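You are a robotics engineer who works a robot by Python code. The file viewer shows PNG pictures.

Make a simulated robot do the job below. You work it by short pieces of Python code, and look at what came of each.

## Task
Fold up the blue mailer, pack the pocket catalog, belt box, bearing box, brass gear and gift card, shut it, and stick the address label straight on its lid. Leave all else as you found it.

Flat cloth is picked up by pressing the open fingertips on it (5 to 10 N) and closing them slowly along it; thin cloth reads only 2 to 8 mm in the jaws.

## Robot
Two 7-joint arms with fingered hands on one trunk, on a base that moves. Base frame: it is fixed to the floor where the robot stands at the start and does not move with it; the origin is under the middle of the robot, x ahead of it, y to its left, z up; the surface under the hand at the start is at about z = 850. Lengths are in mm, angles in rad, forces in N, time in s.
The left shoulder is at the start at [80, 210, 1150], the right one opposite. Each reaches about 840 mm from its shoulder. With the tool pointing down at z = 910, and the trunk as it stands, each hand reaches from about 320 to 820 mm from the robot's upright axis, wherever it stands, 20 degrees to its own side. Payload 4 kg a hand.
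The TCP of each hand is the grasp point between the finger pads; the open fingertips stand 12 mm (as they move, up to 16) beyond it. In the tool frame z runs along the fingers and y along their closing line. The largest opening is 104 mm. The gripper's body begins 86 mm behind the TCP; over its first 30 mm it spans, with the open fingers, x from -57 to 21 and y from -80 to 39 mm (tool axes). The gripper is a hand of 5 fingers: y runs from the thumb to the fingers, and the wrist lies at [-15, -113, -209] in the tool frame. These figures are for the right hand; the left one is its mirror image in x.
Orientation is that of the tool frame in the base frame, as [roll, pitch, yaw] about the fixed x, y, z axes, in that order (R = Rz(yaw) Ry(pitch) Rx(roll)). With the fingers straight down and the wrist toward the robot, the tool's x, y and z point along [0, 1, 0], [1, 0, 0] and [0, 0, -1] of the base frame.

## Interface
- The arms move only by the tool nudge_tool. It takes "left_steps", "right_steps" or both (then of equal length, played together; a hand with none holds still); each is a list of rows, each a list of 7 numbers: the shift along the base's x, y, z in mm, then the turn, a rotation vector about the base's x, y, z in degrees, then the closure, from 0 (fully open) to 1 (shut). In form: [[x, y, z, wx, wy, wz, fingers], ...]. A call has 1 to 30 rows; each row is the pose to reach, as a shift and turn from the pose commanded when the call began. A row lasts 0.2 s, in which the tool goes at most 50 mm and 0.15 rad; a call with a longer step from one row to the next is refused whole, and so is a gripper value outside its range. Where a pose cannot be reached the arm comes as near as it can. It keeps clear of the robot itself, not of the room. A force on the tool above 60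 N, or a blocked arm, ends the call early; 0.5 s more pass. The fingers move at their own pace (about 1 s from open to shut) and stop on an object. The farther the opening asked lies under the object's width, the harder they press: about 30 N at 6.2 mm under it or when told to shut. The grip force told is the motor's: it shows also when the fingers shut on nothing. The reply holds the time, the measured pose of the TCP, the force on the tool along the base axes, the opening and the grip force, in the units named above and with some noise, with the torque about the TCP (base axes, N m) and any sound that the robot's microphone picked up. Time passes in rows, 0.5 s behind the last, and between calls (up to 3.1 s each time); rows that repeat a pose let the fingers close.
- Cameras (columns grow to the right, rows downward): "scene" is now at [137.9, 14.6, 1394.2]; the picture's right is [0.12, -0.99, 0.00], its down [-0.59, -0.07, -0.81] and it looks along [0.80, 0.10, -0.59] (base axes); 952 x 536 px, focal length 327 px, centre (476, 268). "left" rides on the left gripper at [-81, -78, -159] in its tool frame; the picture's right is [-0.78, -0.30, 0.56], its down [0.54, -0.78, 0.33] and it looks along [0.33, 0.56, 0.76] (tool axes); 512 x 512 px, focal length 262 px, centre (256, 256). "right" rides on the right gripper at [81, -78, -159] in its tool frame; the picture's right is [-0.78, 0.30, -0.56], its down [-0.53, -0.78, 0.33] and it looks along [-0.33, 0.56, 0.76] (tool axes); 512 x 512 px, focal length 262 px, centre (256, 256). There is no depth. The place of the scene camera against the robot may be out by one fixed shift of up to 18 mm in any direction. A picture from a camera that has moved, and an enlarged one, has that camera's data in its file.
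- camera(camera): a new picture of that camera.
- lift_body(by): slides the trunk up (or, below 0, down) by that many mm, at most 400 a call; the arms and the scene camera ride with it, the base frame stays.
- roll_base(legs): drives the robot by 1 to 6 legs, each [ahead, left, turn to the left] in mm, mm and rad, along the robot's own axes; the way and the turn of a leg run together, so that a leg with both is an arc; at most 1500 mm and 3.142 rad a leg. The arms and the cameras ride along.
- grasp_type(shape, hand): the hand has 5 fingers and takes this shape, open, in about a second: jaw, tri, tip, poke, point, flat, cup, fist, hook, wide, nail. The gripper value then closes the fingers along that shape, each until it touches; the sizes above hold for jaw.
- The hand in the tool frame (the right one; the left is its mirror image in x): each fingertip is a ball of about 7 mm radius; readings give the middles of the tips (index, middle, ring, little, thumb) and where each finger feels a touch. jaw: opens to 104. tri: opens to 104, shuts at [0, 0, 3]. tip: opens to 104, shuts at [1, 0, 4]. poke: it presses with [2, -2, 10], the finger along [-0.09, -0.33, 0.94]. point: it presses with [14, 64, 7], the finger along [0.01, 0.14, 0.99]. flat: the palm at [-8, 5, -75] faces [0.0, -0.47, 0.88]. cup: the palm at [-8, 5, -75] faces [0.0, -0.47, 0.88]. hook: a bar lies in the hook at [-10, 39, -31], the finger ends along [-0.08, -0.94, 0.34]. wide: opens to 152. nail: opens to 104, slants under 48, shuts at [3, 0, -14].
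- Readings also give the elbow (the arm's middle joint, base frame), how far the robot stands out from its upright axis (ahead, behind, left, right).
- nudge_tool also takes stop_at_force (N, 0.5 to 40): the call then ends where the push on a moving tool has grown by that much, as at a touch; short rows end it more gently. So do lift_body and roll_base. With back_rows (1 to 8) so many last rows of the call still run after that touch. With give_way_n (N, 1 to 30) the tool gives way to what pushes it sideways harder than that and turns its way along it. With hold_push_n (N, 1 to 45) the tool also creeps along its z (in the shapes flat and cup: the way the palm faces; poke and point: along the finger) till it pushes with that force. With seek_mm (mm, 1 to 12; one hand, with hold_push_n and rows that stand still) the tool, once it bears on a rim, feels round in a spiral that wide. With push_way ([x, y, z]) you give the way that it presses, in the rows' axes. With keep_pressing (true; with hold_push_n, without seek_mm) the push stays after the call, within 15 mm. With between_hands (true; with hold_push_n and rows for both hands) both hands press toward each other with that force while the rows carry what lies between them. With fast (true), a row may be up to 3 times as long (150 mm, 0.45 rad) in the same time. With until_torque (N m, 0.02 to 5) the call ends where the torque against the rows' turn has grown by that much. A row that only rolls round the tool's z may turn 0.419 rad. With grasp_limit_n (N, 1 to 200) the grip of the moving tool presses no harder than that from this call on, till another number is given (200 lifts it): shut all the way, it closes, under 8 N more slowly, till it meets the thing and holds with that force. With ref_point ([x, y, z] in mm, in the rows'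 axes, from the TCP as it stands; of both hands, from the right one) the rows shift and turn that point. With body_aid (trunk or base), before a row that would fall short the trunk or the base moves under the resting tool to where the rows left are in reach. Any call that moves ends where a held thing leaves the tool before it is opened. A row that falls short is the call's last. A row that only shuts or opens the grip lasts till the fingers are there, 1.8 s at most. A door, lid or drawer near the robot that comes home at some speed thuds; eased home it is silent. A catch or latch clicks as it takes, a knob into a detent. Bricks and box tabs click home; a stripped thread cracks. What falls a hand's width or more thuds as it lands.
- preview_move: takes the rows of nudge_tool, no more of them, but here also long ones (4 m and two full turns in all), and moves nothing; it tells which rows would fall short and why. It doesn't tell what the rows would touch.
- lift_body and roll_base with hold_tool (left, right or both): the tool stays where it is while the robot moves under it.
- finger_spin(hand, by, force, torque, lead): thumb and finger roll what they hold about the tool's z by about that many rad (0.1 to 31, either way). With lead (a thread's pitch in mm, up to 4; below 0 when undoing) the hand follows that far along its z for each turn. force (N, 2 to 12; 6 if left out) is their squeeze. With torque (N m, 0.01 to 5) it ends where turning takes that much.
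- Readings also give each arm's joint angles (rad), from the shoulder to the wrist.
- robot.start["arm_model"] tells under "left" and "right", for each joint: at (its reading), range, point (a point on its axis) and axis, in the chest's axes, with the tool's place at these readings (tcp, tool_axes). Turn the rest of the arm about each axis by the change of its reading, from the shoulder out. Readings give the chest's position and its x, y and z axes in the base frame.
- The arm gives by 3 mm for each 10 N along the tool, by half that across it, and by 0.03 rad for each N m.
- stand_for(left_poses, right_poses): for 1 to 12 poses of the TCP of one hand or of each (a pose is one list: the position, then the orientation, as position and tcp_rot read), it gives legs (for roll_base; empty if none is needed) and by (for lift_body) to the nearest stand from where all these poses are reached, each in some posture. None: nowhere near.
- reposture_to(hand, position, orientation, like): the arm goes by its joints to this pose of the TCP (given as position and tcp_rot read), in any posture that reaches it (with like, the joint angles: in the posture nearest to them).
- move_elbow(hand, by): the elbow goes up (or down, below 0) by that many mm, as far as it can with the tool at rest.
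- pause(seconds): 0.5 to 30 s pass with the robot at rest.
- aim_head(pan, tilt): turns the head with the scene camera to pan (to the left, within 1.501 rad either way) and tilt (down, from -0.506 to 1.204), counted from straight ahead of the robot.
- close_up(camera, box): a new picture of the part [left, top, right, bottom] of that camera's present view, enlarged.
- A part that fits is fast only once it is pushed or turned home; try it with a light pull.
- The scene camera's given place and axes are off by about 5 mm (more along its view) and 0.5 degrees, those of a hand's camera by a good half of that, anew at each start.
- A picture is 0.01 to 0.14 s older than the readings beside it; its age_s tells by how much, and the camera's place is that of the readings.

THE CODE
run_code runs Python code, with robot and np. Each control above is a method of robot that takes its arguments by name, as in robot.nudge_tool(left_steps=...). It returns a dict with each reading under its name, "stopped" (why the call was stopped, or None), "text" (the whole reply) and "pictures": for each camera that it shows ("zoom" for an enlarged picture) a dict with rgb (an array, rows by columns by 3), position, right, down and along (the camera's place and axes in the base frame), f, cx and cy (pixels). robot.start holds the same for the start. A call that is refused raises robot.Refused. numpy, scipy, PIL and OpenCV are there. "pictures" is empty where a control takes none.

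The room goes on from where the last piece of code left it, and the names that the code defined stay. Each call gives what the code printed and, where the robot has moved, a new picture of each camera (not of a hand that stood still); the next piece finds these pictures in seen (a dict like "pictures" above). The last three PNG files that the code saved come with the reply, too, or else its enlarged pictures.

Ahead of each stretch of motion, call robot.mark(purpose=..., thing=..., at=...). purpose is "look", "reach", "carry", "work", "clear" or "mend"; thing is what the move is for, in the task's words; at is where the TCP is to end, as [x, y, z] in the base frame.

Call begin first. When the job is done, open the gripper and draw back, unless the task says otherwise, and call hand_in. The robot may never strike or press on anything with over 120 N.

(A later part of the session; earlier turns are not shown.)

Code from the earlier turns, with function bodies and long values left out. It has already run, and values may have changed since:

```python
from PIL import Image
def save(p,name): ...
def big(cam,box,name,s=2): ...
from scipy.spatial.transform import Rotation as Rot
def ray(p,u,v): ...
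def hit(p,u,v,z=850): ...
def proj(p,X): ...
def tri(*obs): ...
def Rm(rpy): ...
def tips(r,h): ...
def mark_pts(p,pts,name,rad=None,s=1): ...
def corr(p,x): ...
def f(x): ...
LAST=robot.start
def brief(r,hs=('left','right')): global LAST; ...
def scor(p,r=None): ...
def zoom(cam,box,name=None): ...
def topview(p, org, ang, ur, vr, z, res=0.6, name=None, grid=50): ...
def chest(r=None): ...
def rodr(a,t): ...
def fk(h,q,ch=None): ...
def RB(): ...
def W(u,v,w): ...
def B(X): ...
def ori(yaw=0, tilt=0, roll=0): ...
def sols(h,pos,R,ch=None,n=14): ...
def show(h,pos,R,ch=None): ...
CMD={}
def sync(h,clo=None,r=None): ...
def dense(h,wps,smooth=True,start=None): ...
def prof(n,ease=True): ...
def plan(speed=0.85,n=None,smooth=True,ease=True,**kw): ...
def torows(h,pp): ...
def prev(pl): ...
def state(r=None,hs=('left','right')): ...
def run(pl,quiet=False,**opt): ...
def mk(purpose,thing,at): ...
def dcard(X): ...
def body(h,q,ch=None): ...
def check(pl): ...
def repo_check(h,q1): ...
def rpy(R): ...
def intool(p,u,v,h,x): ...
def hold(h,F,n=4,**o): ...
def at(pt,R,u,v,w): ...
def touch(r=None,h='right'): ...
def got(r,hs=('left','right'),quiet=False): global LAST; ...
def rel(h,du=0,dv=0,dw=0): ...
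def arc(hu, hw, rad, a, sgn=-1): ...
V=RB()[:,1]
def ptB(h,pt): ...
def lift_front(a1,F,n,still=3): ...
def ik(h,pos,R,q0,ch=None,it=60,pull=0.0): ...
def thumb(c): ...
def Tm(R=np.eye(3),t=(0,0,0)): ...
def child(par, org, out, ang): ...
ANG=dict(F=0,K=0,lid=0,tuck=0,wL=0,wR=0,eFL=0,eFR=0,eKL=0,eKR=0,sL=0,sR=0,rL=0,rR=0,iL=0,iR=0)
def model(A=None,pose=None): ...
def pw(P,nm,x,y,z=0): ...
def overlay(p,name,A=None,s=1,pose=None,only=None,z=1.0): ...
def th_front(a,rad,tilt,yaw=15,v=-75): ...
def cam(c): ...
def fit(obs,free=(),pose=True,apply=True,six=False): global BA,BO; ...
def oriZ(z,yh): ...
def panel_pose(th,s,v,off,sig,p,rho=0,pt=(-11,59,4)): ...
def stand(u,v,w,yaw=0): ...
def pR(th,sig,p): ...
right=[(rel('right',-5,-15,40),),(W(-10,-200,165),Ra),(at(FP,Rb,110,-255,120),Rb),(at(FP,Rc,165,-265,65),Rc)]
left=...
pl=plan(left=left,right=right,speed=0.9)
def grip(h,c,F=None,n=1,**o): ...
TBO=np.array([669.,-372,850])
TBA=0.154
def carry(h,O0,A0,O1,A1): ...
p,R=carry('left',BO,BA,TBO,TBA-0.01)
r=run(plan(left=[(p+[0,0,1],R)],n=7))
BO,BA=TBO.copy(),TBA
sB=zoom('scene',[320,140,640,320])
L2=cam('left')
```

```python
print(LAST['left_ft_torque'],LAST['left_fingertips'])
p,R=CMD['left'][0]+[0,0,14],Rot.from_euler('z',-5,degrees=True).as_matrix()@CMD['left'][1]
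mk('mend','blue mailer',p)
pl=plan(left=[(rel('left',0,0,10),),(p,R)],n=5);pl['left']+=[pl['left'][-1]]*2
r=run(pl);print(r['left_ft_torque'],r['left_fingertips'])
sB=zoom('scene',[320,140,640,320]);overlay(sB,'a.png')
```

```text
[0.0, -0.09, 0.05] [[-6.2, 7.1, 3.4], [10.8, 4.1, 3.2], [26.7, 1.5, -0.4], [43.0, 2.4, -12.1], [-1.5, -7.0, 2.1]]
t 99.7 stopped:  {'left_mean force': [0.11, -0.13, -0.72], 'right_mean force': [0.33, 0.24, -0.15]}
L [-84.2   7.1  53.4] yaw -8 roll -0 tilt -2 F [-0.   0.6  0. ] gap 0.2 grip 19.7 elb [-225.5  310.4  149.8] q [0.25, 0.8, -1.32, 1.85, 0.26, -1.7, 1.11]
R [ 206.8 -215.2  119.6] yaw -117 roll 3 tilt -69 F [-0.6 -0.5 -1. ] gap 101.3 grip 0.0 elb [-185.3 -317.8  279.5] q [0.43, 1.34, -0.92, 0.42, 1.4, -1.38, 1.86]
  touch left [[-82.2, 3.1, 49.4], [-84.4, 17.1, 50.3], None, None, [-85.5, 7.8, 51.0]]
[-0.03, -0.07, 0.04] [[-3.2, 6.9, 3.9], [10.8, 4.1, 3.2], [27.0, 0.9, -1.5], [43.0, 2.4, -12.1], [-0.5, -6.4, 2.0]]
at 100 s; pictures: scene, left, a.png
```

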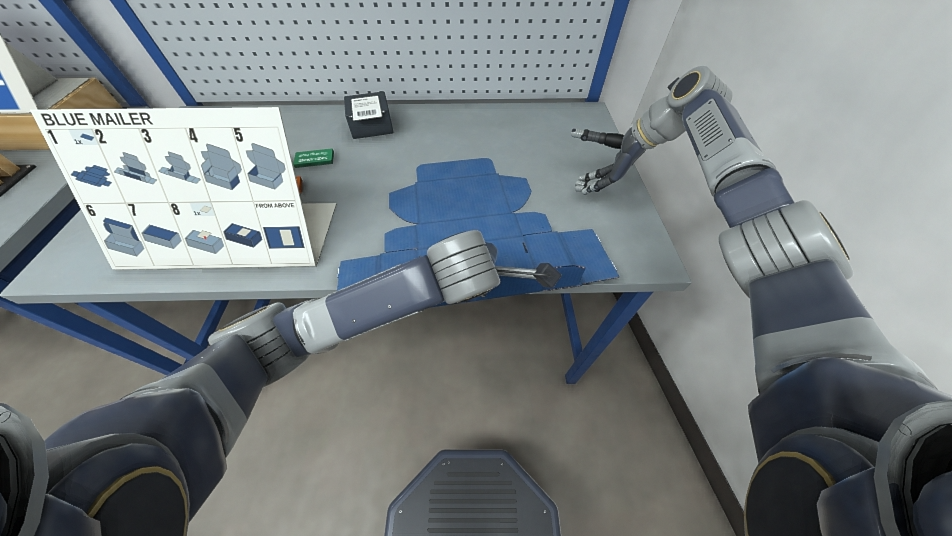

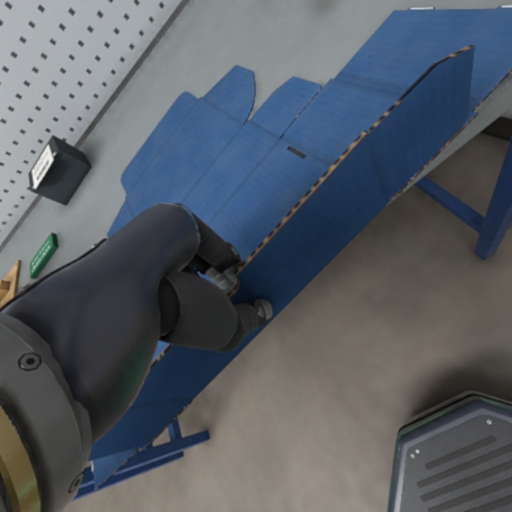

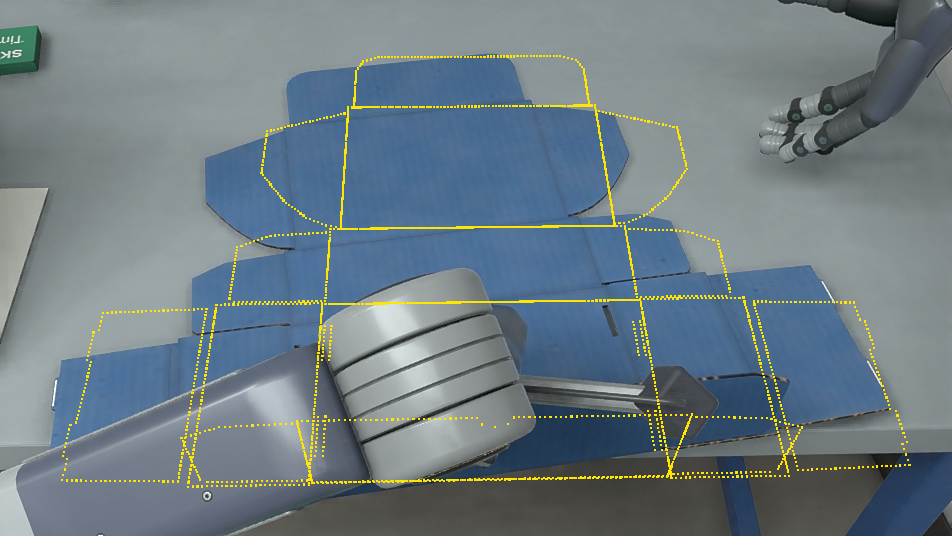

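```python
wps=[(W(-84,7,40),ori(2,0))]
for a in (6,12,18):
    t=np.radians(a); wps.append((W(-46-38*np.cos(t)-39*np.sin(t),7,-38*np.sin(t)+39*np.cos(t)-a*0.13),ori(5,a-2)))
mk('work','blue mailer',wps[-1][0])
pl=plan(left=wps,n=8);pl['left']+=[pl['left'][-1]]*2;prev(pl)
r=run(pl);print(r['left_ft_torque'],r['left_fingertips'])
sB=zoom('scene',[320,130,640,310],'a.png')
R2=zoom('right',[100,220,400,470],'b.png')
```

```text
every row is in reach
left fingertips at the last pose, as now bent (base frame): [[582.0, -381.0, 870.0], [576.0, -368.0, 870.0], [568.0, -354.0, 873.0], [563.0, -339.0, 884.0], [569.0, -381.0, 869.0]]
t 101.8 stopped:  {'left_mean force': [-1.32, 1.08, 3.28], 'right_mean force': [-0.27, -0.37, -0.36]}
L [-95.8   6.5  23.9] yaw 5 roll -0 tilt 16 F [-0.5  1.1  3.1] gap 0.2 grip 19.6 elb [-251.7  302.6  122.9] q [0.21, 0.67, -1.62, 1.84, -0.26, -1.76, 1.49]
R [ 206.8 -214.7  119.9] yaw -117 roll 3 tilt -69 F [-0.2  0.8  0.9] gap 101.3 grip 0.0 elb [-189.3 -315.8  279.7] q [0.43, 1.34, -0.92, 0.41, 1.4, -1.38, 1.86]
  touch left [[-92.6, 3.7, 21.0], [-95.5, 17.5, 20.6], [-101.7, 33.6, 22.5], None, [-97.5, 7.4, 21.1]]
[0.04, -0.07, -0.04] [[-3.0, 6.5, 3.5], [12.7, 5.3, 4.3], [27.6, 1.5, 0.3], [43.0, 2.4, -12.1], [-0.6, -7.0, 2.0]]
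at 102 s; pictures: scene, left, a.png, b.png
```

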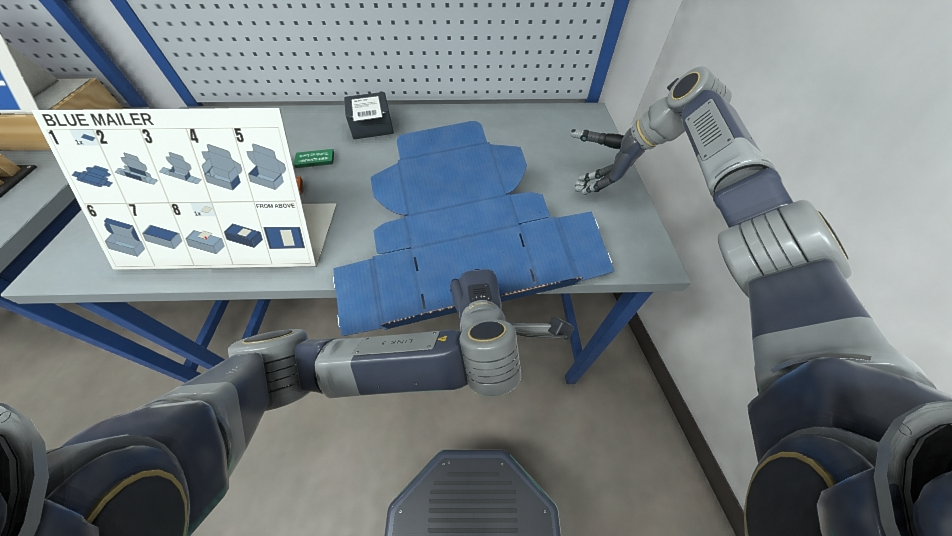

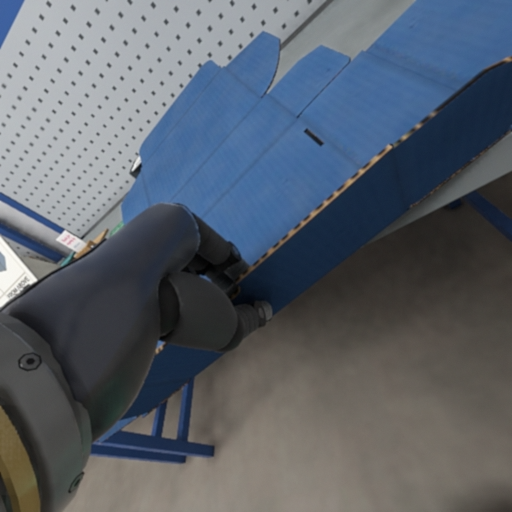

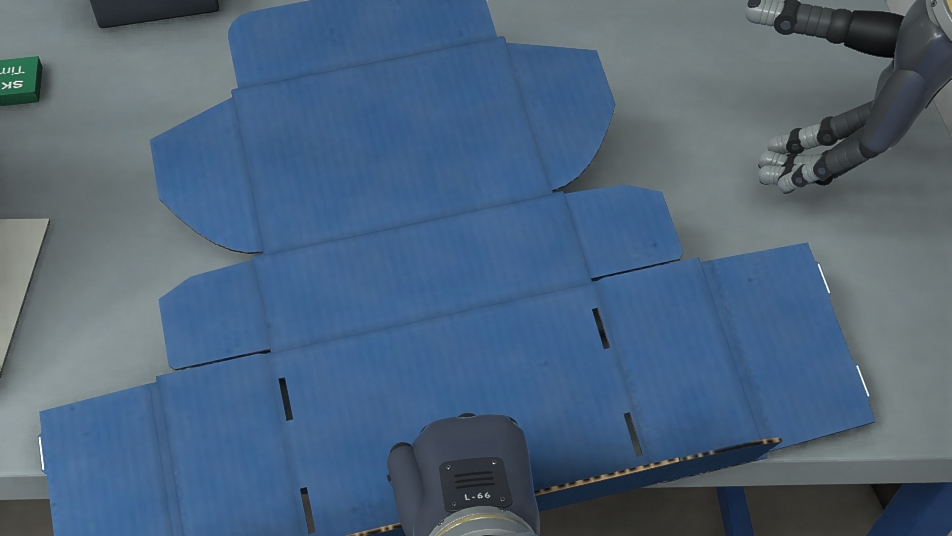

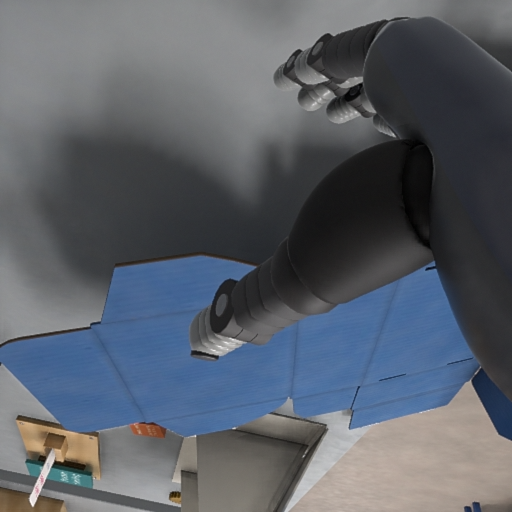

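```python
L2=cam('left')
obs=[(sB,'iL',76,-71.5,40,411),(sB,'iR',76,-71.5,874,422),(sB,'iR',76,71.5,808,243),(sB,'lid',150,110,232,90),(sB,'lid',150,-110,504,37),(sB,'wR',69,119,598,50),(sB,'wL',69,-119,150,140),(sB,'wR',69,66,615,105),(sB,'eKR',72,60,663,192),(sB,'eKL',72,-60,159,298),(sB,'sR',79,78,699,258),(sB,'sL',79,-78,156,376),
 (R2,'wR',69,119,115,266),(R2,'wR',69,66,200,255),(R2,'lid',150,-110,91,326),(R2,'lid',150,110,143,423),(R2,'wL',69,-119,187,436),
 (L2,'wR',69,119,265,32),(L2,'eKR',72,60,321,45),(L2,'sR',79,78,366,50)]
sv=dict(ANG)
x=fit(obs,free=('K','lid','sL','sR'),six=True,apply=False)
def mkp(x): return Tm(Rot.from_euler('zyx',[x[2],x[4],x[5]],degrees=True).as_matrix(),(x[0],x[1],x[3]))
P=model(dict(zip(('K','lid','sL','sR'),x[6:])),mkp(x))
for nm,a,b in (('wR',69,66),('wR',69,119),('wR',32,45),('wR',0,2),('wR',48,33),('eKR',72,60),('eKR',47,72),('iR',76,71.5),('base',0,0),('base',-77,0),('iL',76,71.5),('iL',76,-71.5),('tuck',72,0)): print(nm,a,b,B(pw(P,nm,a,b)))
print(B(tips(LAST,'right')))
```

```text
pose [-11.8  19.3  12.4  15.3 -19.    0.1] {'K': -5.3, 'lid': 1.8, 'sL': -2.4, 'sR': -1.5} res [1.9 3.1 1.3 0.6 0.7 1.9 1.6 1.3 1.1 1.8 0.5 0.7 3.7 2.6 2.7 2.4 2.7 1.4 2.7 2.2]
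wR 69 66 [ 232.2 -108.4   88.9]
wR 69 119 [282.1 -97.1 102.7]
wR 32 45 [205.  -76.7  80.9]
wR 0 2 [158.  -54.6  67.5]
wR 48 33 [196.9 -94.9  78.9]
eKR 72 60 [ 154.7 -137.1   68.2]
eKR 47 72 [ 161.1 -110.1   69.2]
iR 76 71.5 [ 112.7 -240.9   54.9]
base 0 0 [-11.8  19.3  16.8]
base -77 0 [-82.9   2.8  -7.7]
iL 76 71.5 [-132.6  279.4  -31.7]
iL 76 -71.5 [ -0.5 309.9  13.8]
tuck 72 0 [342.9  99.8 117.3]
[[ 206.1 -234.5   63.4]
 [ 191.5 -226.1   62.9]
 [ 175.6 -222.9   62.2]
 [ 153.3 -229.7   72.3]
 [ 214.9 -192.8  174.9]]
at 102 s; pictures: none, as the robot has not moved
```

```python
Mb=P['base'][0]; Mw=P['wR'][0]
lp=(np.linalg.inv(Mb)@np.r_[LAST['left_position'],1])[:3];print('left pinch in blank',lp)
def wing_pose(P,sig,p,d=38,s=54,rho=0):
    M=P['wR'][0]; ev=-M[:3,0]; es=M[:3,1]; en=-M[:3,2]
    sg,pp=np.radians([sig,p]); z=np.cos(sg)*np.cos(pp)*ev+np.sin(sg)*np.cos(pp)*es+np.sin(pp)*en
    R=oriZ(z@RB(),en@RB())@Rot.from_euler('z',rho,degrees=True).as_matrix()
    return pw(P,'wR',d,s)-R@np.array([0,0,3.]),R
pos,R=wing_pose(P,25,14)
pre=pos-R[:,2]*70
pl=plan(right=[(pre,R,0.25),(pos,R,0.45)],speed=0.6);check(pl);prev(pl)
print(B(pos),B(pos+R@[0,74,-30]),B(pos+R@[-58,45,-70]))
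mk('reach','blue mailer',pos)
r=run(pl)
R2=cam('right');Image.fromarray(R2['rgb']).resize((1024,1024),Image.LANCZOS).save('a.png')
sB=zoom('scene',[460,110,660,250],'b.png')
```

```text
left pinch in blank [-78.1   4.   34.1]
right 7 rows; card 488 table 65 margin 0.38 err 0.0 q [0.2, 1.16, -0.48, 0.41, 1.16, -1.21, 1.51] elb [-181.6 -245.8  221.3]
every row is in reach
right fingertips at the last pose, as now bent (base frame): [[913.0, -430.0, 882.0], [897.0, -428.0, 877.0], [881.0, -431.0, 873.0], [863.0, -448.0, 876.0], [878.0, -406.0, 993.0]]
[213.8 -83.5  84.2] [ 221.1 -130.1   19.8] [ 149.7 -147.9   39.3]
t 103.9 stopped:  {}
L [-96.1   6.3  23.6] yaw 5 roll -0 tilt 16 F [-1.2  0.5  2.2] gap 0.2 grip 19.8 elb [-251.7  302.6  122.9] q [0.22, 0.67, -1.62, 1.84, -0.26, -1.76, 1.49]
R [211.3 -82.   87.1] yaw -103 roll 15 tilt -79 F [-0.7 -0.5 -0.1] gap 40.1 grip 0.1 elb [-188.3 -276.3  231.9] q [0.29, 1.18, -0.85, 0.48, 1.48, -1.15, 1.55]
  touch left [[-92.3, 2.6, 20.1], [-95.5, 17.7, 19.9], [-101.0, 32.5, 22.6], None, [-97.5, 6.4, 20.9]]
  !! right off by [-2.5  1.5  2.9]
at 104 s; pictures: scene, right, a.png, b.png
```

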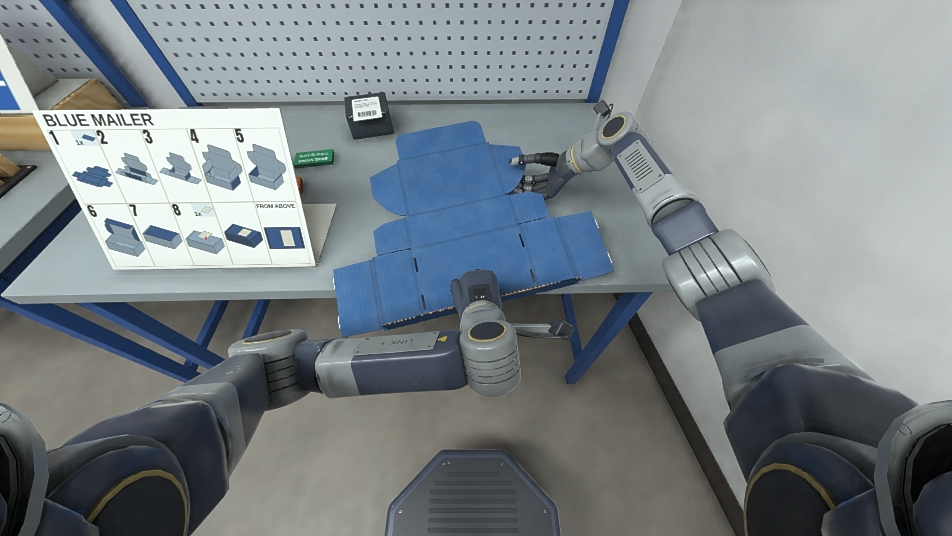

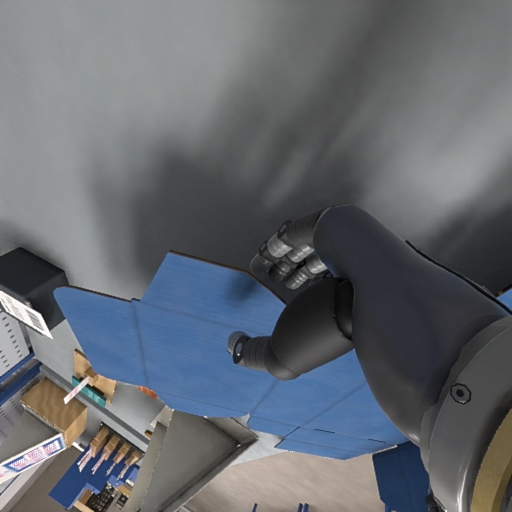

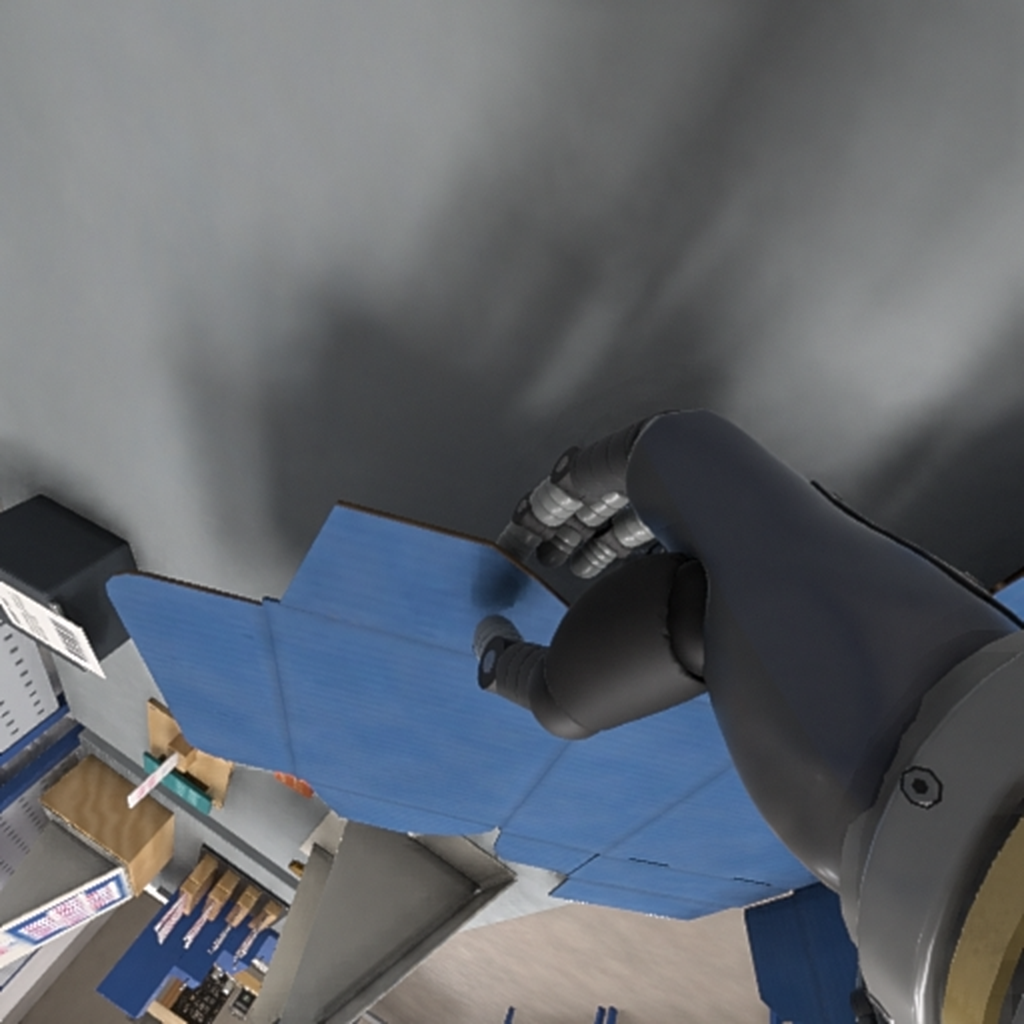

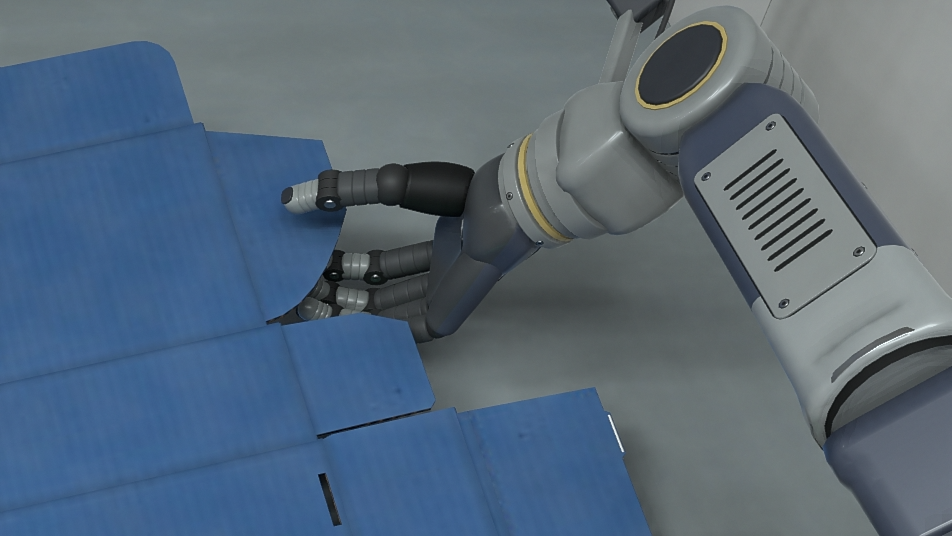

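```python
mk('work','blue mailer',CMD['right'][0])
r=grip('right',1.0,10);print(r['right_fingertips'])
# rigid move of both grips: from the tipped, askew pose to square with 10 degrees of tip about the table's edge
def tipped(a): return Tm(RB(),BO+[0,0,1.5])@Tm(np.eye(3),(-46,0,0))@Tm(Rot.from_euler('y',-a,degrees=True).as_matrix())@Tm(np.eye(3),(46,0,0))
D=tipped(9)@np.linalg.inv(Mb)
def app(D,h): return D[:3,:3]@CMD[h][0]+D[:3,3],D[:3,:3]@CMD[h][1]
pl_,Rl=app(D,'left');pr_,Rr=app(D,'right');print(B(pl_),B(pr_))
Rr=Rr@Rot.from_euler('x',-8,degrees=True).as_matrix();print(B(pr_+Rr@[0,45,-70]),B(pr_+Rr@[-50,45,-70]),RB().T@Rr[:,2]*10)
pl=plan(left=[(pl_+[0,0,3],ori(-2,7))],right=[(pr_,Rr)],n=9);check(pl);prev(pl)
```

```text
t 106.9 stopped:  {'left_mean force': [-0.88, -0.56, 1.52], 'right_mean force': [0.21, -0.13, -0.22]}
L [-95.4   6.2  23.3] yaw 5 roll -0 tilt 16 F [-1.1  0.3 -0.3] gap 0.2 grip 19.6 elb [-248.5  300.9  126.7] q [0.22, 0.67, -1.62, 1.84, -0.26, -1.75, 1.49]
R [211.7 -81.6  87.1] yaw -103 roll 15 tilt -79 F [ 0.5 -0.4 -0.5] gap 0.0 grip 10.0 elb [-188.3 -276.3  231.9] q [0.29, 1.18, -0.85, 0.48, 1.48, -1.15, 1.55]
  touch left [[-92.2, 4.7, 19.5], [-94.8, 14.9, 19.4], [-100.4, 32.2, 22.4], None, [-97.2, 8.6, 20.2]]
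  touch right [[218.6, -80.1, 90.7], [202.1, -77.1, 84.6], [185.4, -75.6, 79.6], [158.7, -98.8, 75.4], [211.6, -76.7, 91.0]]
  !! right off by [-2.2  1.8  2.9]
[[6.3, 3.4, 3.6], [-11.4, 4.4, 2.6], [-28.0, 5.2, 0.2], [-43.6, 2.6, -11.2], [-0.1, -10.2, 3.4]]
[-81.5   4.2  29. ] [ 206.3 -150.6   31.7]
[ 173.4 -224.7   12.9] [ 128.3 -203.6    8.6] [ 4.3  8.4 -3.4]
left 9 rows; card 275 table 70 margin 0.35 err 0.0 q [-0.36, 0.26, -0.49, 1.84, -0.44, -1.53, 0.76] elb [-369.2  229.9   66.2]
right 9 rows; card 491 table 30 margin 0.35 err 0.0 q [0.25, 1.13, -0.44, 0.39, 0.95, -1.25, 1.75] elb [-187.9 -255.7  215.3]
every row is in reach
left fingertips at the last pose, as now bent (base frame): [[594.0, -382.0, 879.0], [591.0, -369.0, 878.0], [586.0, -354.0, 882.0], [583.0, -338.0, 893.0], [580.0, -381.0, 878.0]]
right fingertips at the last pose, as now bent (base frame): [[903.0, -487.0, 880.0], [886.0, -484.0, 878.0], [869.0, -481.0, 877.0], [851.0, -488.0, 882.0], [896.0, -482.0, 892.0]]
at 107 s; pictures: scene, right
```

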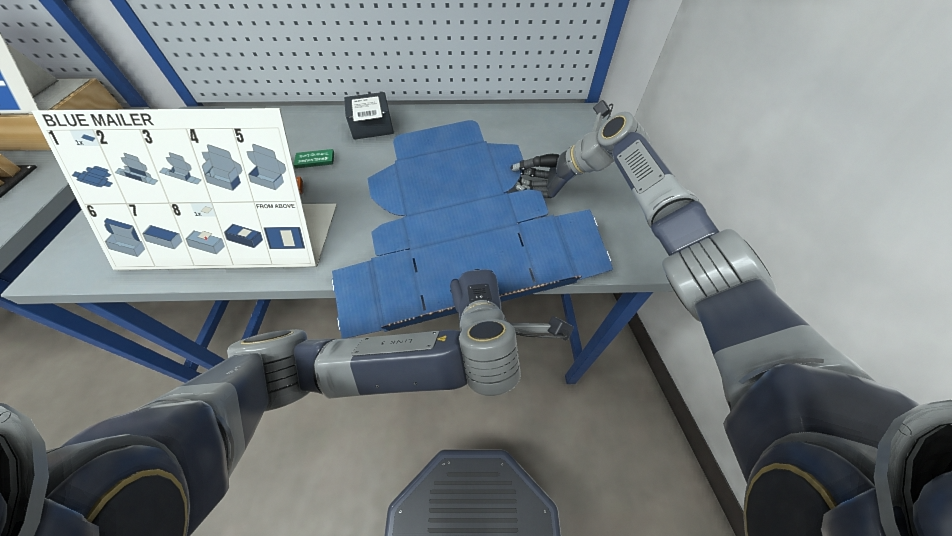

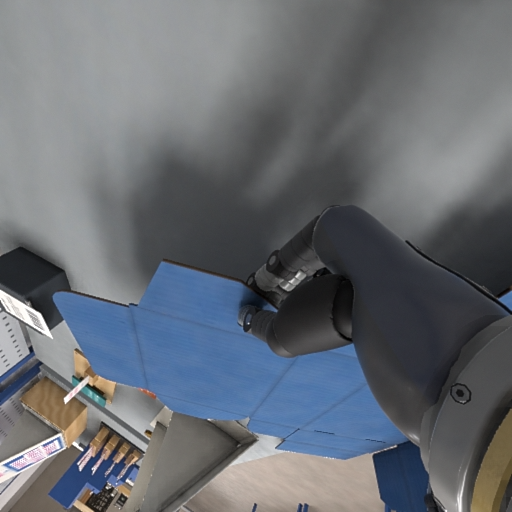

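```python
D=tipped(13)@np.linalg.inv(Mb)
pl_,Rl=app(D,'left');pr_,Rr=app(D,'right');pr_=pr_-V*0-RB()[:,1]*4
Rr=Rr@Rot.from_euler('x',-4,degrees=True).as_matrix();print(B(pl_),B(pr_),B(pr_+Rr@[-50,45,-70]))
pl=plan(left=[(pl_+[0,0,7],ori(-2,8))],right=[(pr_,Rr)],n=9)
mk('carry','blue mailer',pr_)
r=run(pl)
sB=zoom('scene',[320,130,640,310],'a.png');overlay(sB,'b.png',pose=np.linalg.inv(Tm(RB(),BO+[0,0,1.5]))@tipped(12))
```

```text
[-83.3   4.2  26.4] [ 203.6 -154.6   49.2] [ 128.8 -206.4   15.2]
t 109.2 stopped:  {}
L [-83.7   3.5  35.3] yaw -2 roll 0 tilt 8 F [-0.1 -0.6  0.5] gap 0.2 grip 19.4 elb [-237.7  310.2  136.9] q [0.26, 0.75, -1.51, 1.86, -0.01, -1.67, 1.31]
R [ 201.  -153.2   52.2] yaw -115 roll 9 tilt -76 F [-0.2  0.3  0.5] gap 0.0 grip 10.1 elb [-212.3 -307.1  215.8] q [0.44, 1.11, -0.93, 0.6, 1.41, -1.13, 1.8]
  touch left [[-82.3, -3.3, 31.7], [-82.6, 14.3, 31.3], [-82.9, 30.6, 34.1], [-87.1, 45.8, 46.9], [-86.6, 3.2, 32.5]]
  touch right [[208.4, -153.1, 54.6], [191.2, -146.6, 51.2], [175.1, -142.2, 49.1], None, [203.1, -148.7, 56.5]]
  !! right off by [-2.6  1.4  3. ]
at 109 s; pictures: scene, right, left, a.png, b.png
```

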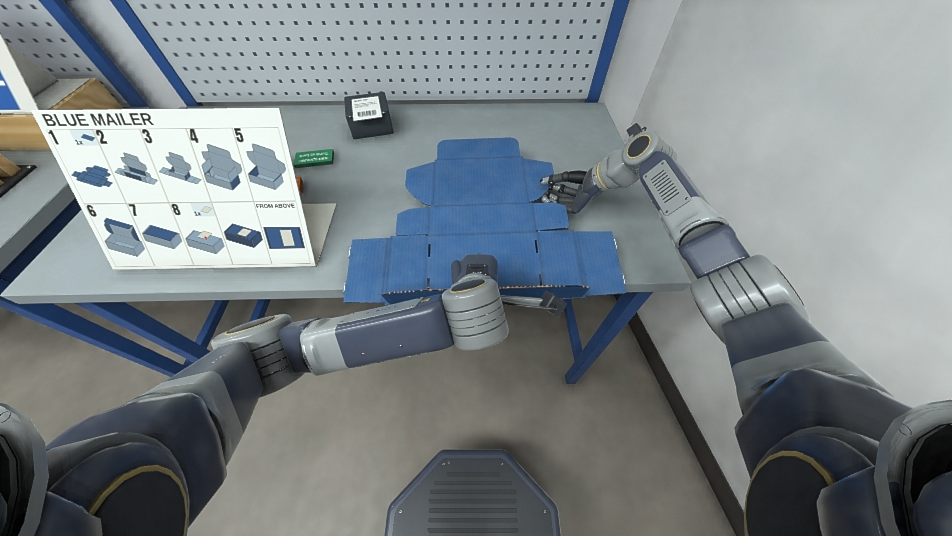

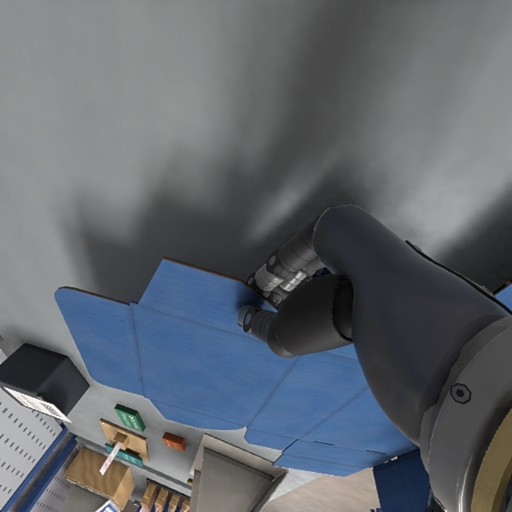

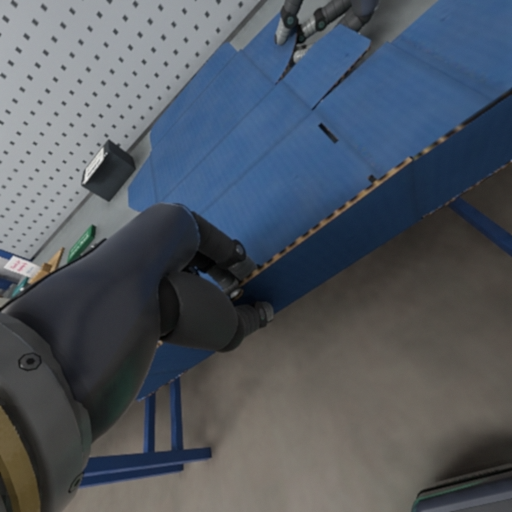

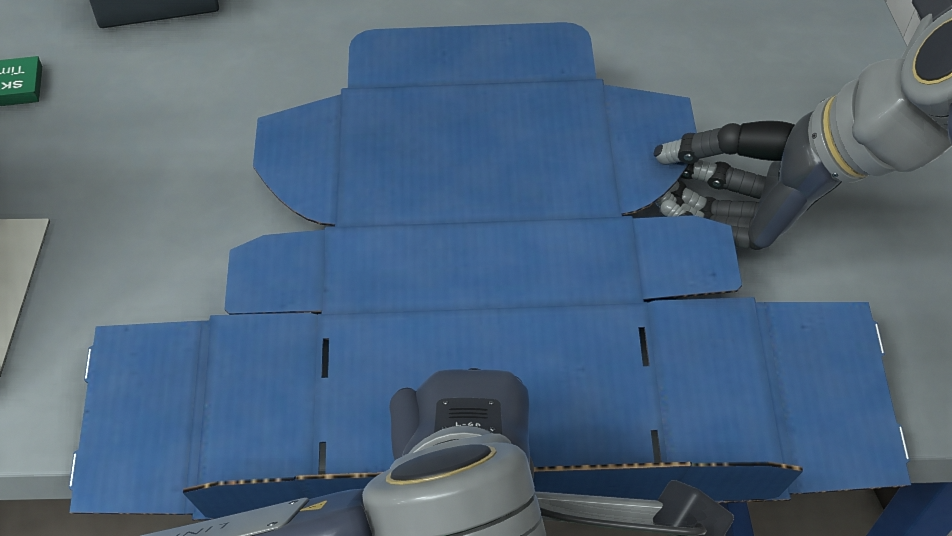

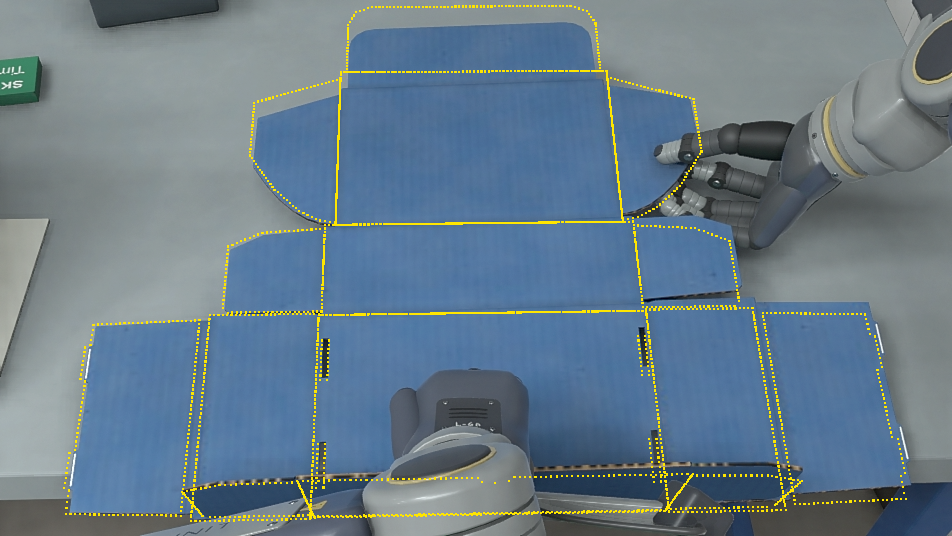

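```python
mk('clear','blue mailer',rel('left',0,0,70))
p,R,_=CMD['left']
pl={'left':[(p,R,0.8),(p,R,0.7)]}
CM0=CMD['left'];CMD['left']=(p,R,0.7)
pl2=plan(left=[(W(-88,4,80),ori(-2,6),0.65),(W(-75,15,108),ori(-15,3),0.65),(W(-25,38,100),ori(-45,0),0.7),(W(-2,45,55),ori(-60,-1),0.7),(W(0,45,20),ori(-60,-1),0.7)],speed=0.8)
CMD['left']=CM0
pl['left']+=pl2['left'];check(pl);prev(pl)
r=run(pl)
mk('work','blue mailer',W(0,45,14))
r=hold('left',20,n=4,keep_pressing=True)
sB=zoom('scene',[320,130,640,310],'a.png')
```

```text
left 13 rows; card 204 table 34 margin 0.22 err 0.0 q [0.46, 0.79, -1.09, 1.47, 0.91, -1.23, -0.34] elb [-249.6  345.2  140.4]
every row is in reach
left fingertips at the last pose, as now bent (base frame): [[659.0, -336.0, 866.0], [673.0, -325.0, 865.0], [684.0, -314.0, 869.0], [695.0, -303.0, 881.0], [656.0, -322.0, 866.0]]
t 113.3 stopped:  {}
L [-2.6 41.5 23.5] yaw -60 roll 0 tilt -1 F [ 1.3 -1.7  7.8] gap 30.5 grip 0.1 elb [-232.7  372.7  168.4] q [0.53, 0.9, -1.28, 1.5, 1.0, -1.13, -0.23]
R [ 201.3 -152.6   50.7] yaw -115 roll 9 tilt -76 F [ 1.   0.  -0.9] gap 0.0 grip 10.0 elb [-212.3 -307.1  215.8] q [0.44, 1.11, -0.93, 0.6, 1.41, -1.13, 1.8]
  touch left [[7.9, 20.1, 11.2], [20.7, 32.4, 11.9], None, None, None]
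  touch right [[207.4, -152.6, 52.4], [192.4, -146.3, 47.8], [177.1, -142.0, 46.1], [144.5, -158.5, 45.4], [203.6, -148.2, 53.7]]
  !! left off by [-2.6 -3.5  3.5]
t 114.6 stopped:  {'left_mean force': [0.99, 0.09, 12.31], 'left_still pressing with': 20, 'right_mean force': [-1.38, 0.62, 0.16]}
L [-1.9 42.8 17.3] yaw -60 roll 0 tilt 0 F [ 0.8  1.8 16.2] gap 29.5 grip 0.1 elb [-240.1  373.8  163.5] q [0.53, 0.88, -1.29, 1.49, 0.99, -1.1, -0.24]
R [ 202.1 -152.7   52.8] yaw -115 roll 9 tilt -76 F [-1.5  0.9  0.5] gap 0.0 grip 9.6 elb [-213.5 -307.5  212.3] q [0.44, 1.11, -0.93, 0.6, 1.41, -1.12, 1.79]
  touch left [[2.3, 17.8, 5.7], [19.2, 32.9, 5.8], None, None, None]
  touch right [[207.5, -151.6, 55.7], [192.9, -144.9, 50.7], [176.9, -141.1, 45.4], [144.0, -160.1, 46.5], [204.0, -147.7, 56.5]]
at 115 s; pictures: scene, left, a.png
```

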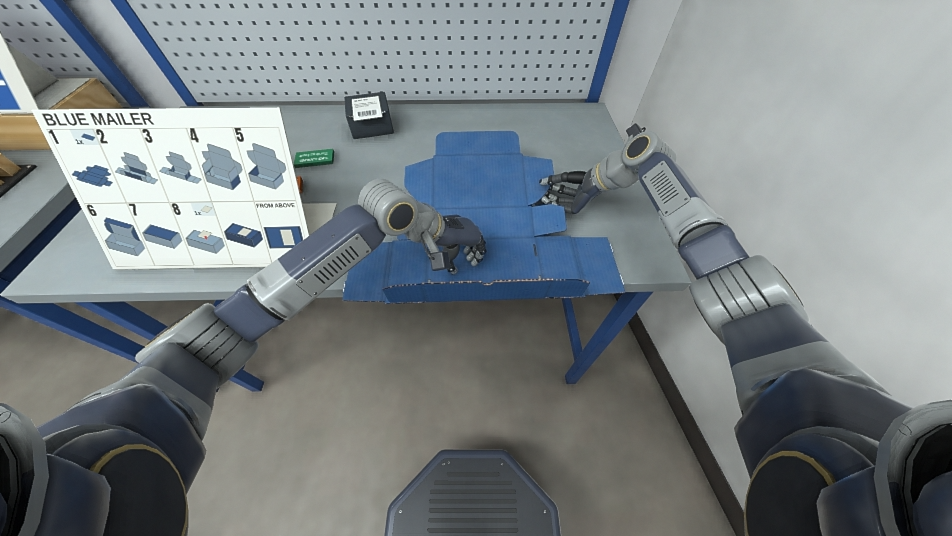

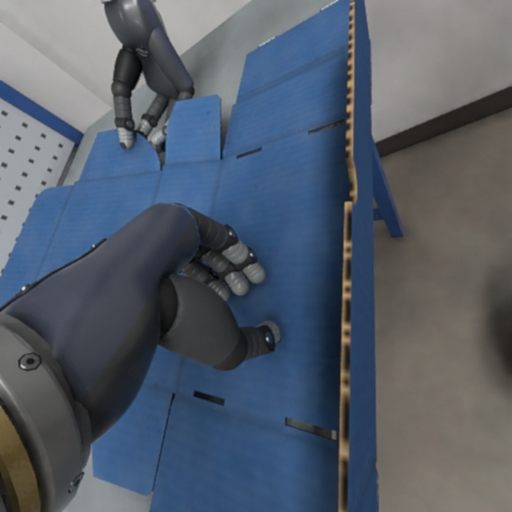

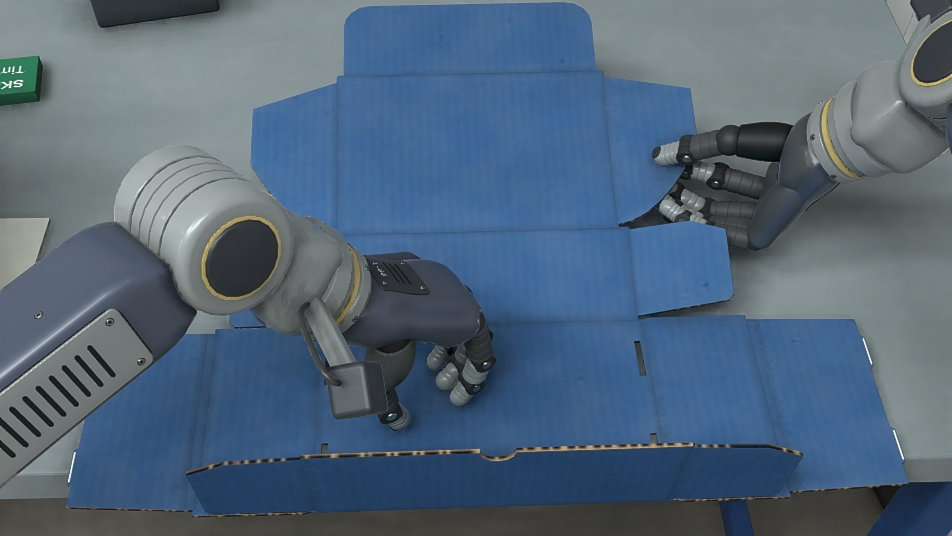

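```python
L2=cam('left')
ANG.update(K=18,lid=5,wR=15,eKR=20)
fit([(sB,'iL',76,71.5,67,508),(sB,'iR',76,-71.5,905,485),(sB,'iR',76,71.5,856,319),(sB,'lid',150,110,338,76),(sB,'lid',150,-110,603,70),(sB,'wR',69,119,691,88),(sB,'wL',69,-119,253,109),(sB,'K',78.5,-118,632,228),(sB,'eKR',72,60,726,228),(sB,'sR',79,78,745,316),(sB,'F',77.5,-11,481,451),(sB,'F',77.5,11,516,450),
 (L2,'F',77.5,-11,347,201),(L2,'base',-24.5,117,285,425),(L2,'base',24.5,117,224,405),(L2,'base',77,-120,221,159)],free=('K','lid','wR','eKR','F'))
print(BO,BA);state()
P=model();Mw=P['wR'][0];print('pinch on wing',(np.linalg.inv(Mw)@np.r_[LAST['right_position'],1])[:3])
def tcp_panel(th,s,v,sig,p,roll_th=None):
    t=np.radians(th);X=np.array([77+s*np.cos(t),v,1.5+s*np.sin(t)])
    R=panel_pose(th if roll_th is None else roll_th,s,v,0,sig,p)[1]
    return W(*X),R
c=B(CMD['right'][0]);s0=np.hypot(c[0]-77,c[2]-1.5);th0=np.degrees(np.arctan2(c[2]-1.5,c[0]-77));print(c,s0,th0)
wps=[(*tcp_panel(th,s,v,sg,p,rt),0.88) for th,s,v,sg,p,rt in ((30,s0-1,c[1]+1,24,18,26),(45,s0-2,c[1]+2,20,16,45),(60,s0-3,c[1]+3,14,15,62),(75,s0-4,c[1]+3,6,15,78),(88,s0-4,c[1]+3,-3,15,92))]
pl=plan(right=wps,speed=0.7);check(pl);prev(pl)
```

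```text
pose [ 5.8 -1.4  0.8  0.  -0.  -0. ] {'K': 23.5, 'lid': -8.7, 'wR': 13.1, 'eKR': 29.5, 'F': 82.4} res [0.9 3.  5.  0.7 1.3 0.3 1.2 1.9 1.6 3.4 0.8 1.8 0.1 3.4 2.  5.8]
[ 675.  -372.5  850. ] 0.16776604322073455
L [-7.1 44.3 17.3] yaw -60 roll 0 tilt 0 F [ 0.8  1.8 16.2] gap 29.5 grip 0.1 elb [-240.8  378.6  163.5] q [0.53, 0.88, -1.29, 1.49, 0.99, -1.1, -0.24]
R [ 194.1 -153.9   52.8] yaw -116 roll 9 tilt -76 F [-1.5  1.   0.5] gap 0.0 grip 9.6 elb [-223.5 -303.   212.3] q [0.44, 1.11, -0.93, 0.6, 1.41, -1.12, 1.79]
pinch on wing [44.6 48.7 -2.3]
[ 195.6 -155.9   49.2] 127.80541377383278 21.903415385515867
right 15 rows; card 545 table 36 margin 0.56 err 0.0 q [0.39, 0.41, -0.03, 1.23, 1.54, -1.06, 0.01] elb [-357.1 -211.2   74.5]
every row is in reach
right fingertips at the last pose, as now bent (base frame): [[782.0, -504.0, 984.0], [786.0, -506.0, 967.0], [789.0, -509.0, 951.0], [782.0, -523.0, 936.0], [770.0, -505.0, 976.0]]
at 115 s; pictures: scene
```

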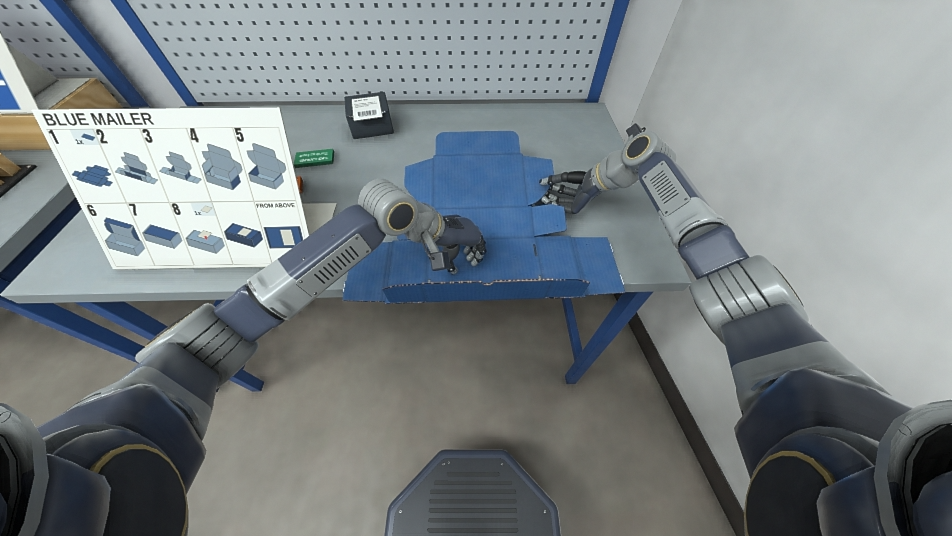

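```python
pl['right']=[(p,R,0.86) for p,R,c in pl['right']]
mk('work','blue mailer',wps[-1][0])
r=run(pl)
sB=zoom('scene',[320,100,680,302],'a.png')
```

```text
t 118.1 stopped:  {'left_still pressing with': 20}
L [-7.1 39.7 14.3] yaw -60 roll -0 tilt 0 F [ 2.2 -3.7 18.7] gap 27.8 grip 0.0 elb [-241.   375.   162.9] q [0.53, 0.88, -1.29, 1.48, 1.0, -1.09, -0.25]
R [  79.9 -151.4  127.2] yaw 35 roll 87 tilt 50 F [ 1.9 -0.4  0.7] gap 15.9 grip 0.0 elb [-380.4 -261.1   80. ] q [0.78, 0.46, -0.63, 1.24, 1.79, -0.89, 0.0]
  touch left [[-7.4, 20.1, 4.4], [7.4, 28.0, 4.8], None, None, None]
  touch right [[88.8, -148.7, 134.1], None, None, None, None]
at 118 s; pictures: scene, right, left, a.png
```

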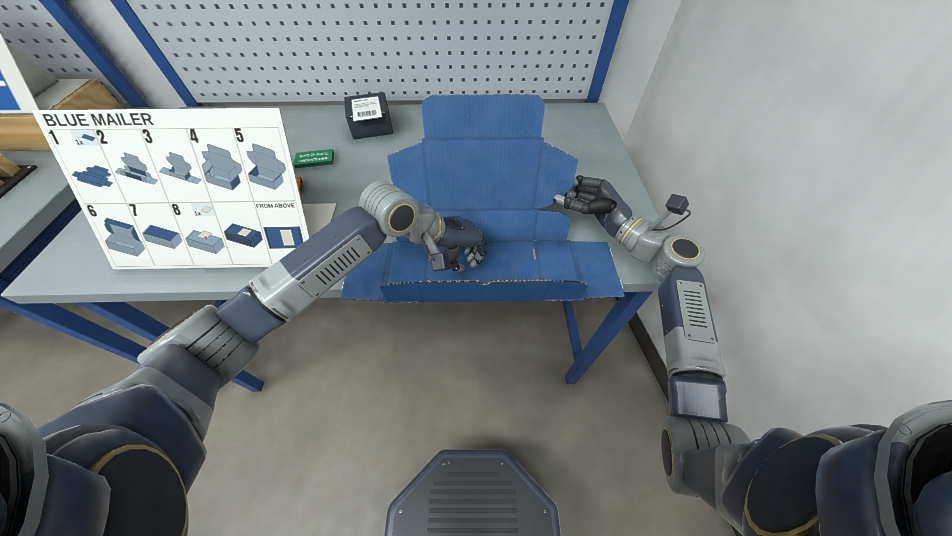

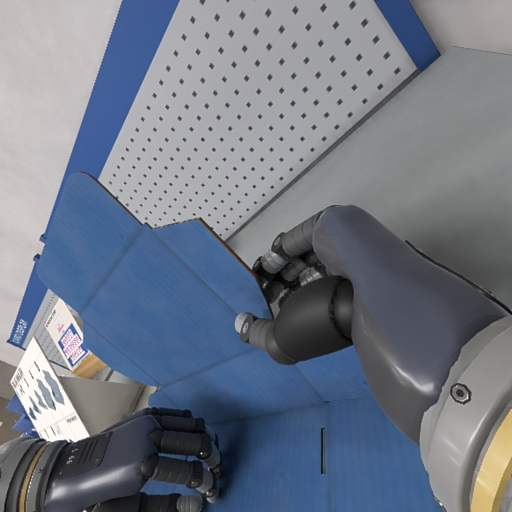

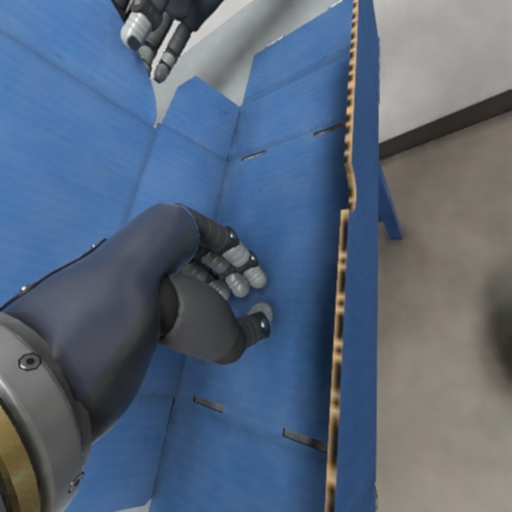

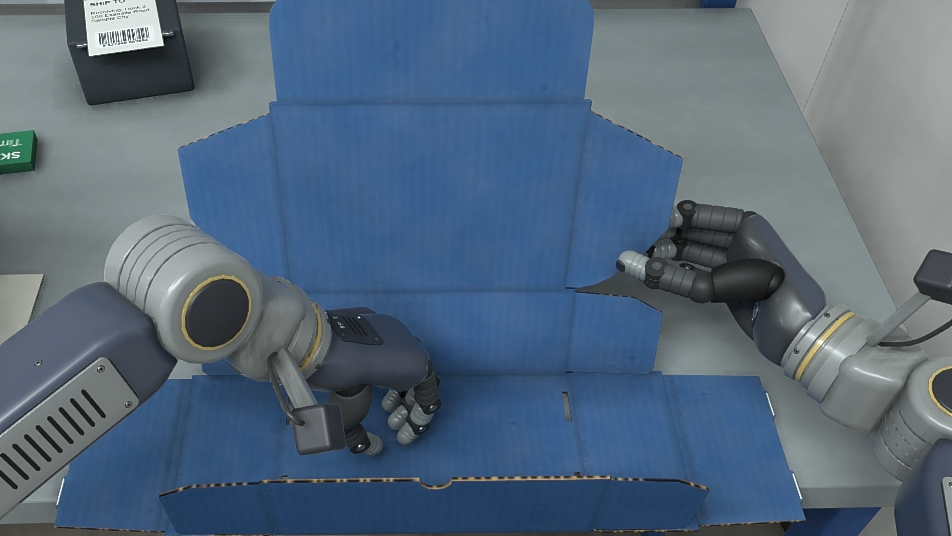

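```python
L2=cam('left');R2=cam('right')
ANG.update(K=78,lid=5,wR=15,eKR=0)
fit([(sB,'iL',76,71.5,55,525),(sB,'iR',76,-71.5,804,519),(sB,'iR',76,71.5,760,377),(sB,'lid',150,110,270,102),(sB,'lid',150,-110,591,100),(sB,'wR',69,119,683,157),(sB,'wL',69,-119,178,150),(sB,'K',78.5,-118,578,290),(sB,'eKR',72,60,662,312),(sB,'sR',79,78,661,373),(sB,'F',77.5,-11,419,480),(sB,'F',77.5,11,453,480),
 (L2,'F',77.5,-11,345,210),(L2,'base',-24.5,117,282,435),(L2,'base',24.5,117,223,412),(L2,'base',77,-120,229,160),(L2,'eKR',72,60,196,76),(R2,'wR',69,119,200,219),(R2,'lid',150,-110,143,225)],free=('K','lid','wR','eKR','F'))
print(BO,BA);state();print(B(tips(LAST,'left')),LAST['left_fingertips'])
```

```text
pose [-4.9  2.5 -1.4  0.   0.  -0. ] {'K': 68.3, 'lid': 11.1, 'wR': 18.4, 'eKR': 9.3, 'F': 85.8} res [3.  2.3 1.9 1.3 2.5 2.7 2.4 2.7 2.4 1.3 1.2 0.3 1.3 1.1 0.3 3.6 1.7 2.1 1.8]
[ 669.7 -370.9  850. ] 0.14392344255824124
L [-3.  37.1 14.3] yaw -59 roll -0 tilt 0 F [ 2.3 -3.7 18.7] gap 27.8 grip 0.0 elb [-244.8  366.8  162.9] q [0.53, 0.88, -1.29, 1.48, 1.0, -1.09, -0.25]
R [  88.5 -151.9  127.2] yaw 36 roll 87 tilt 50 F [ 1.9 -0.4  0.7] gap 15.9 grip 0.0 elb [-369.1 -272.5   80. ] q [0.78, 0.46, -0.63, 1.24, 1.79, -0.89, 0.0]
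[[ 0.6 19.3 11.7]
 [16.1 26.9 12.3]
 [31.4 31.3 13.2]
 [45.9 37.2 26.6]
 [-8.6 44.4 14.8]] [[-6.0, 17.1, 2.7], [11.2, 18.6, 2.1], [26.5, 22.7, 1.2], [42.0, 25.1, -12.2], [-1.0, -9.2, -0.5]]
at 118 s; pictures: none, as the robot has not moved
```

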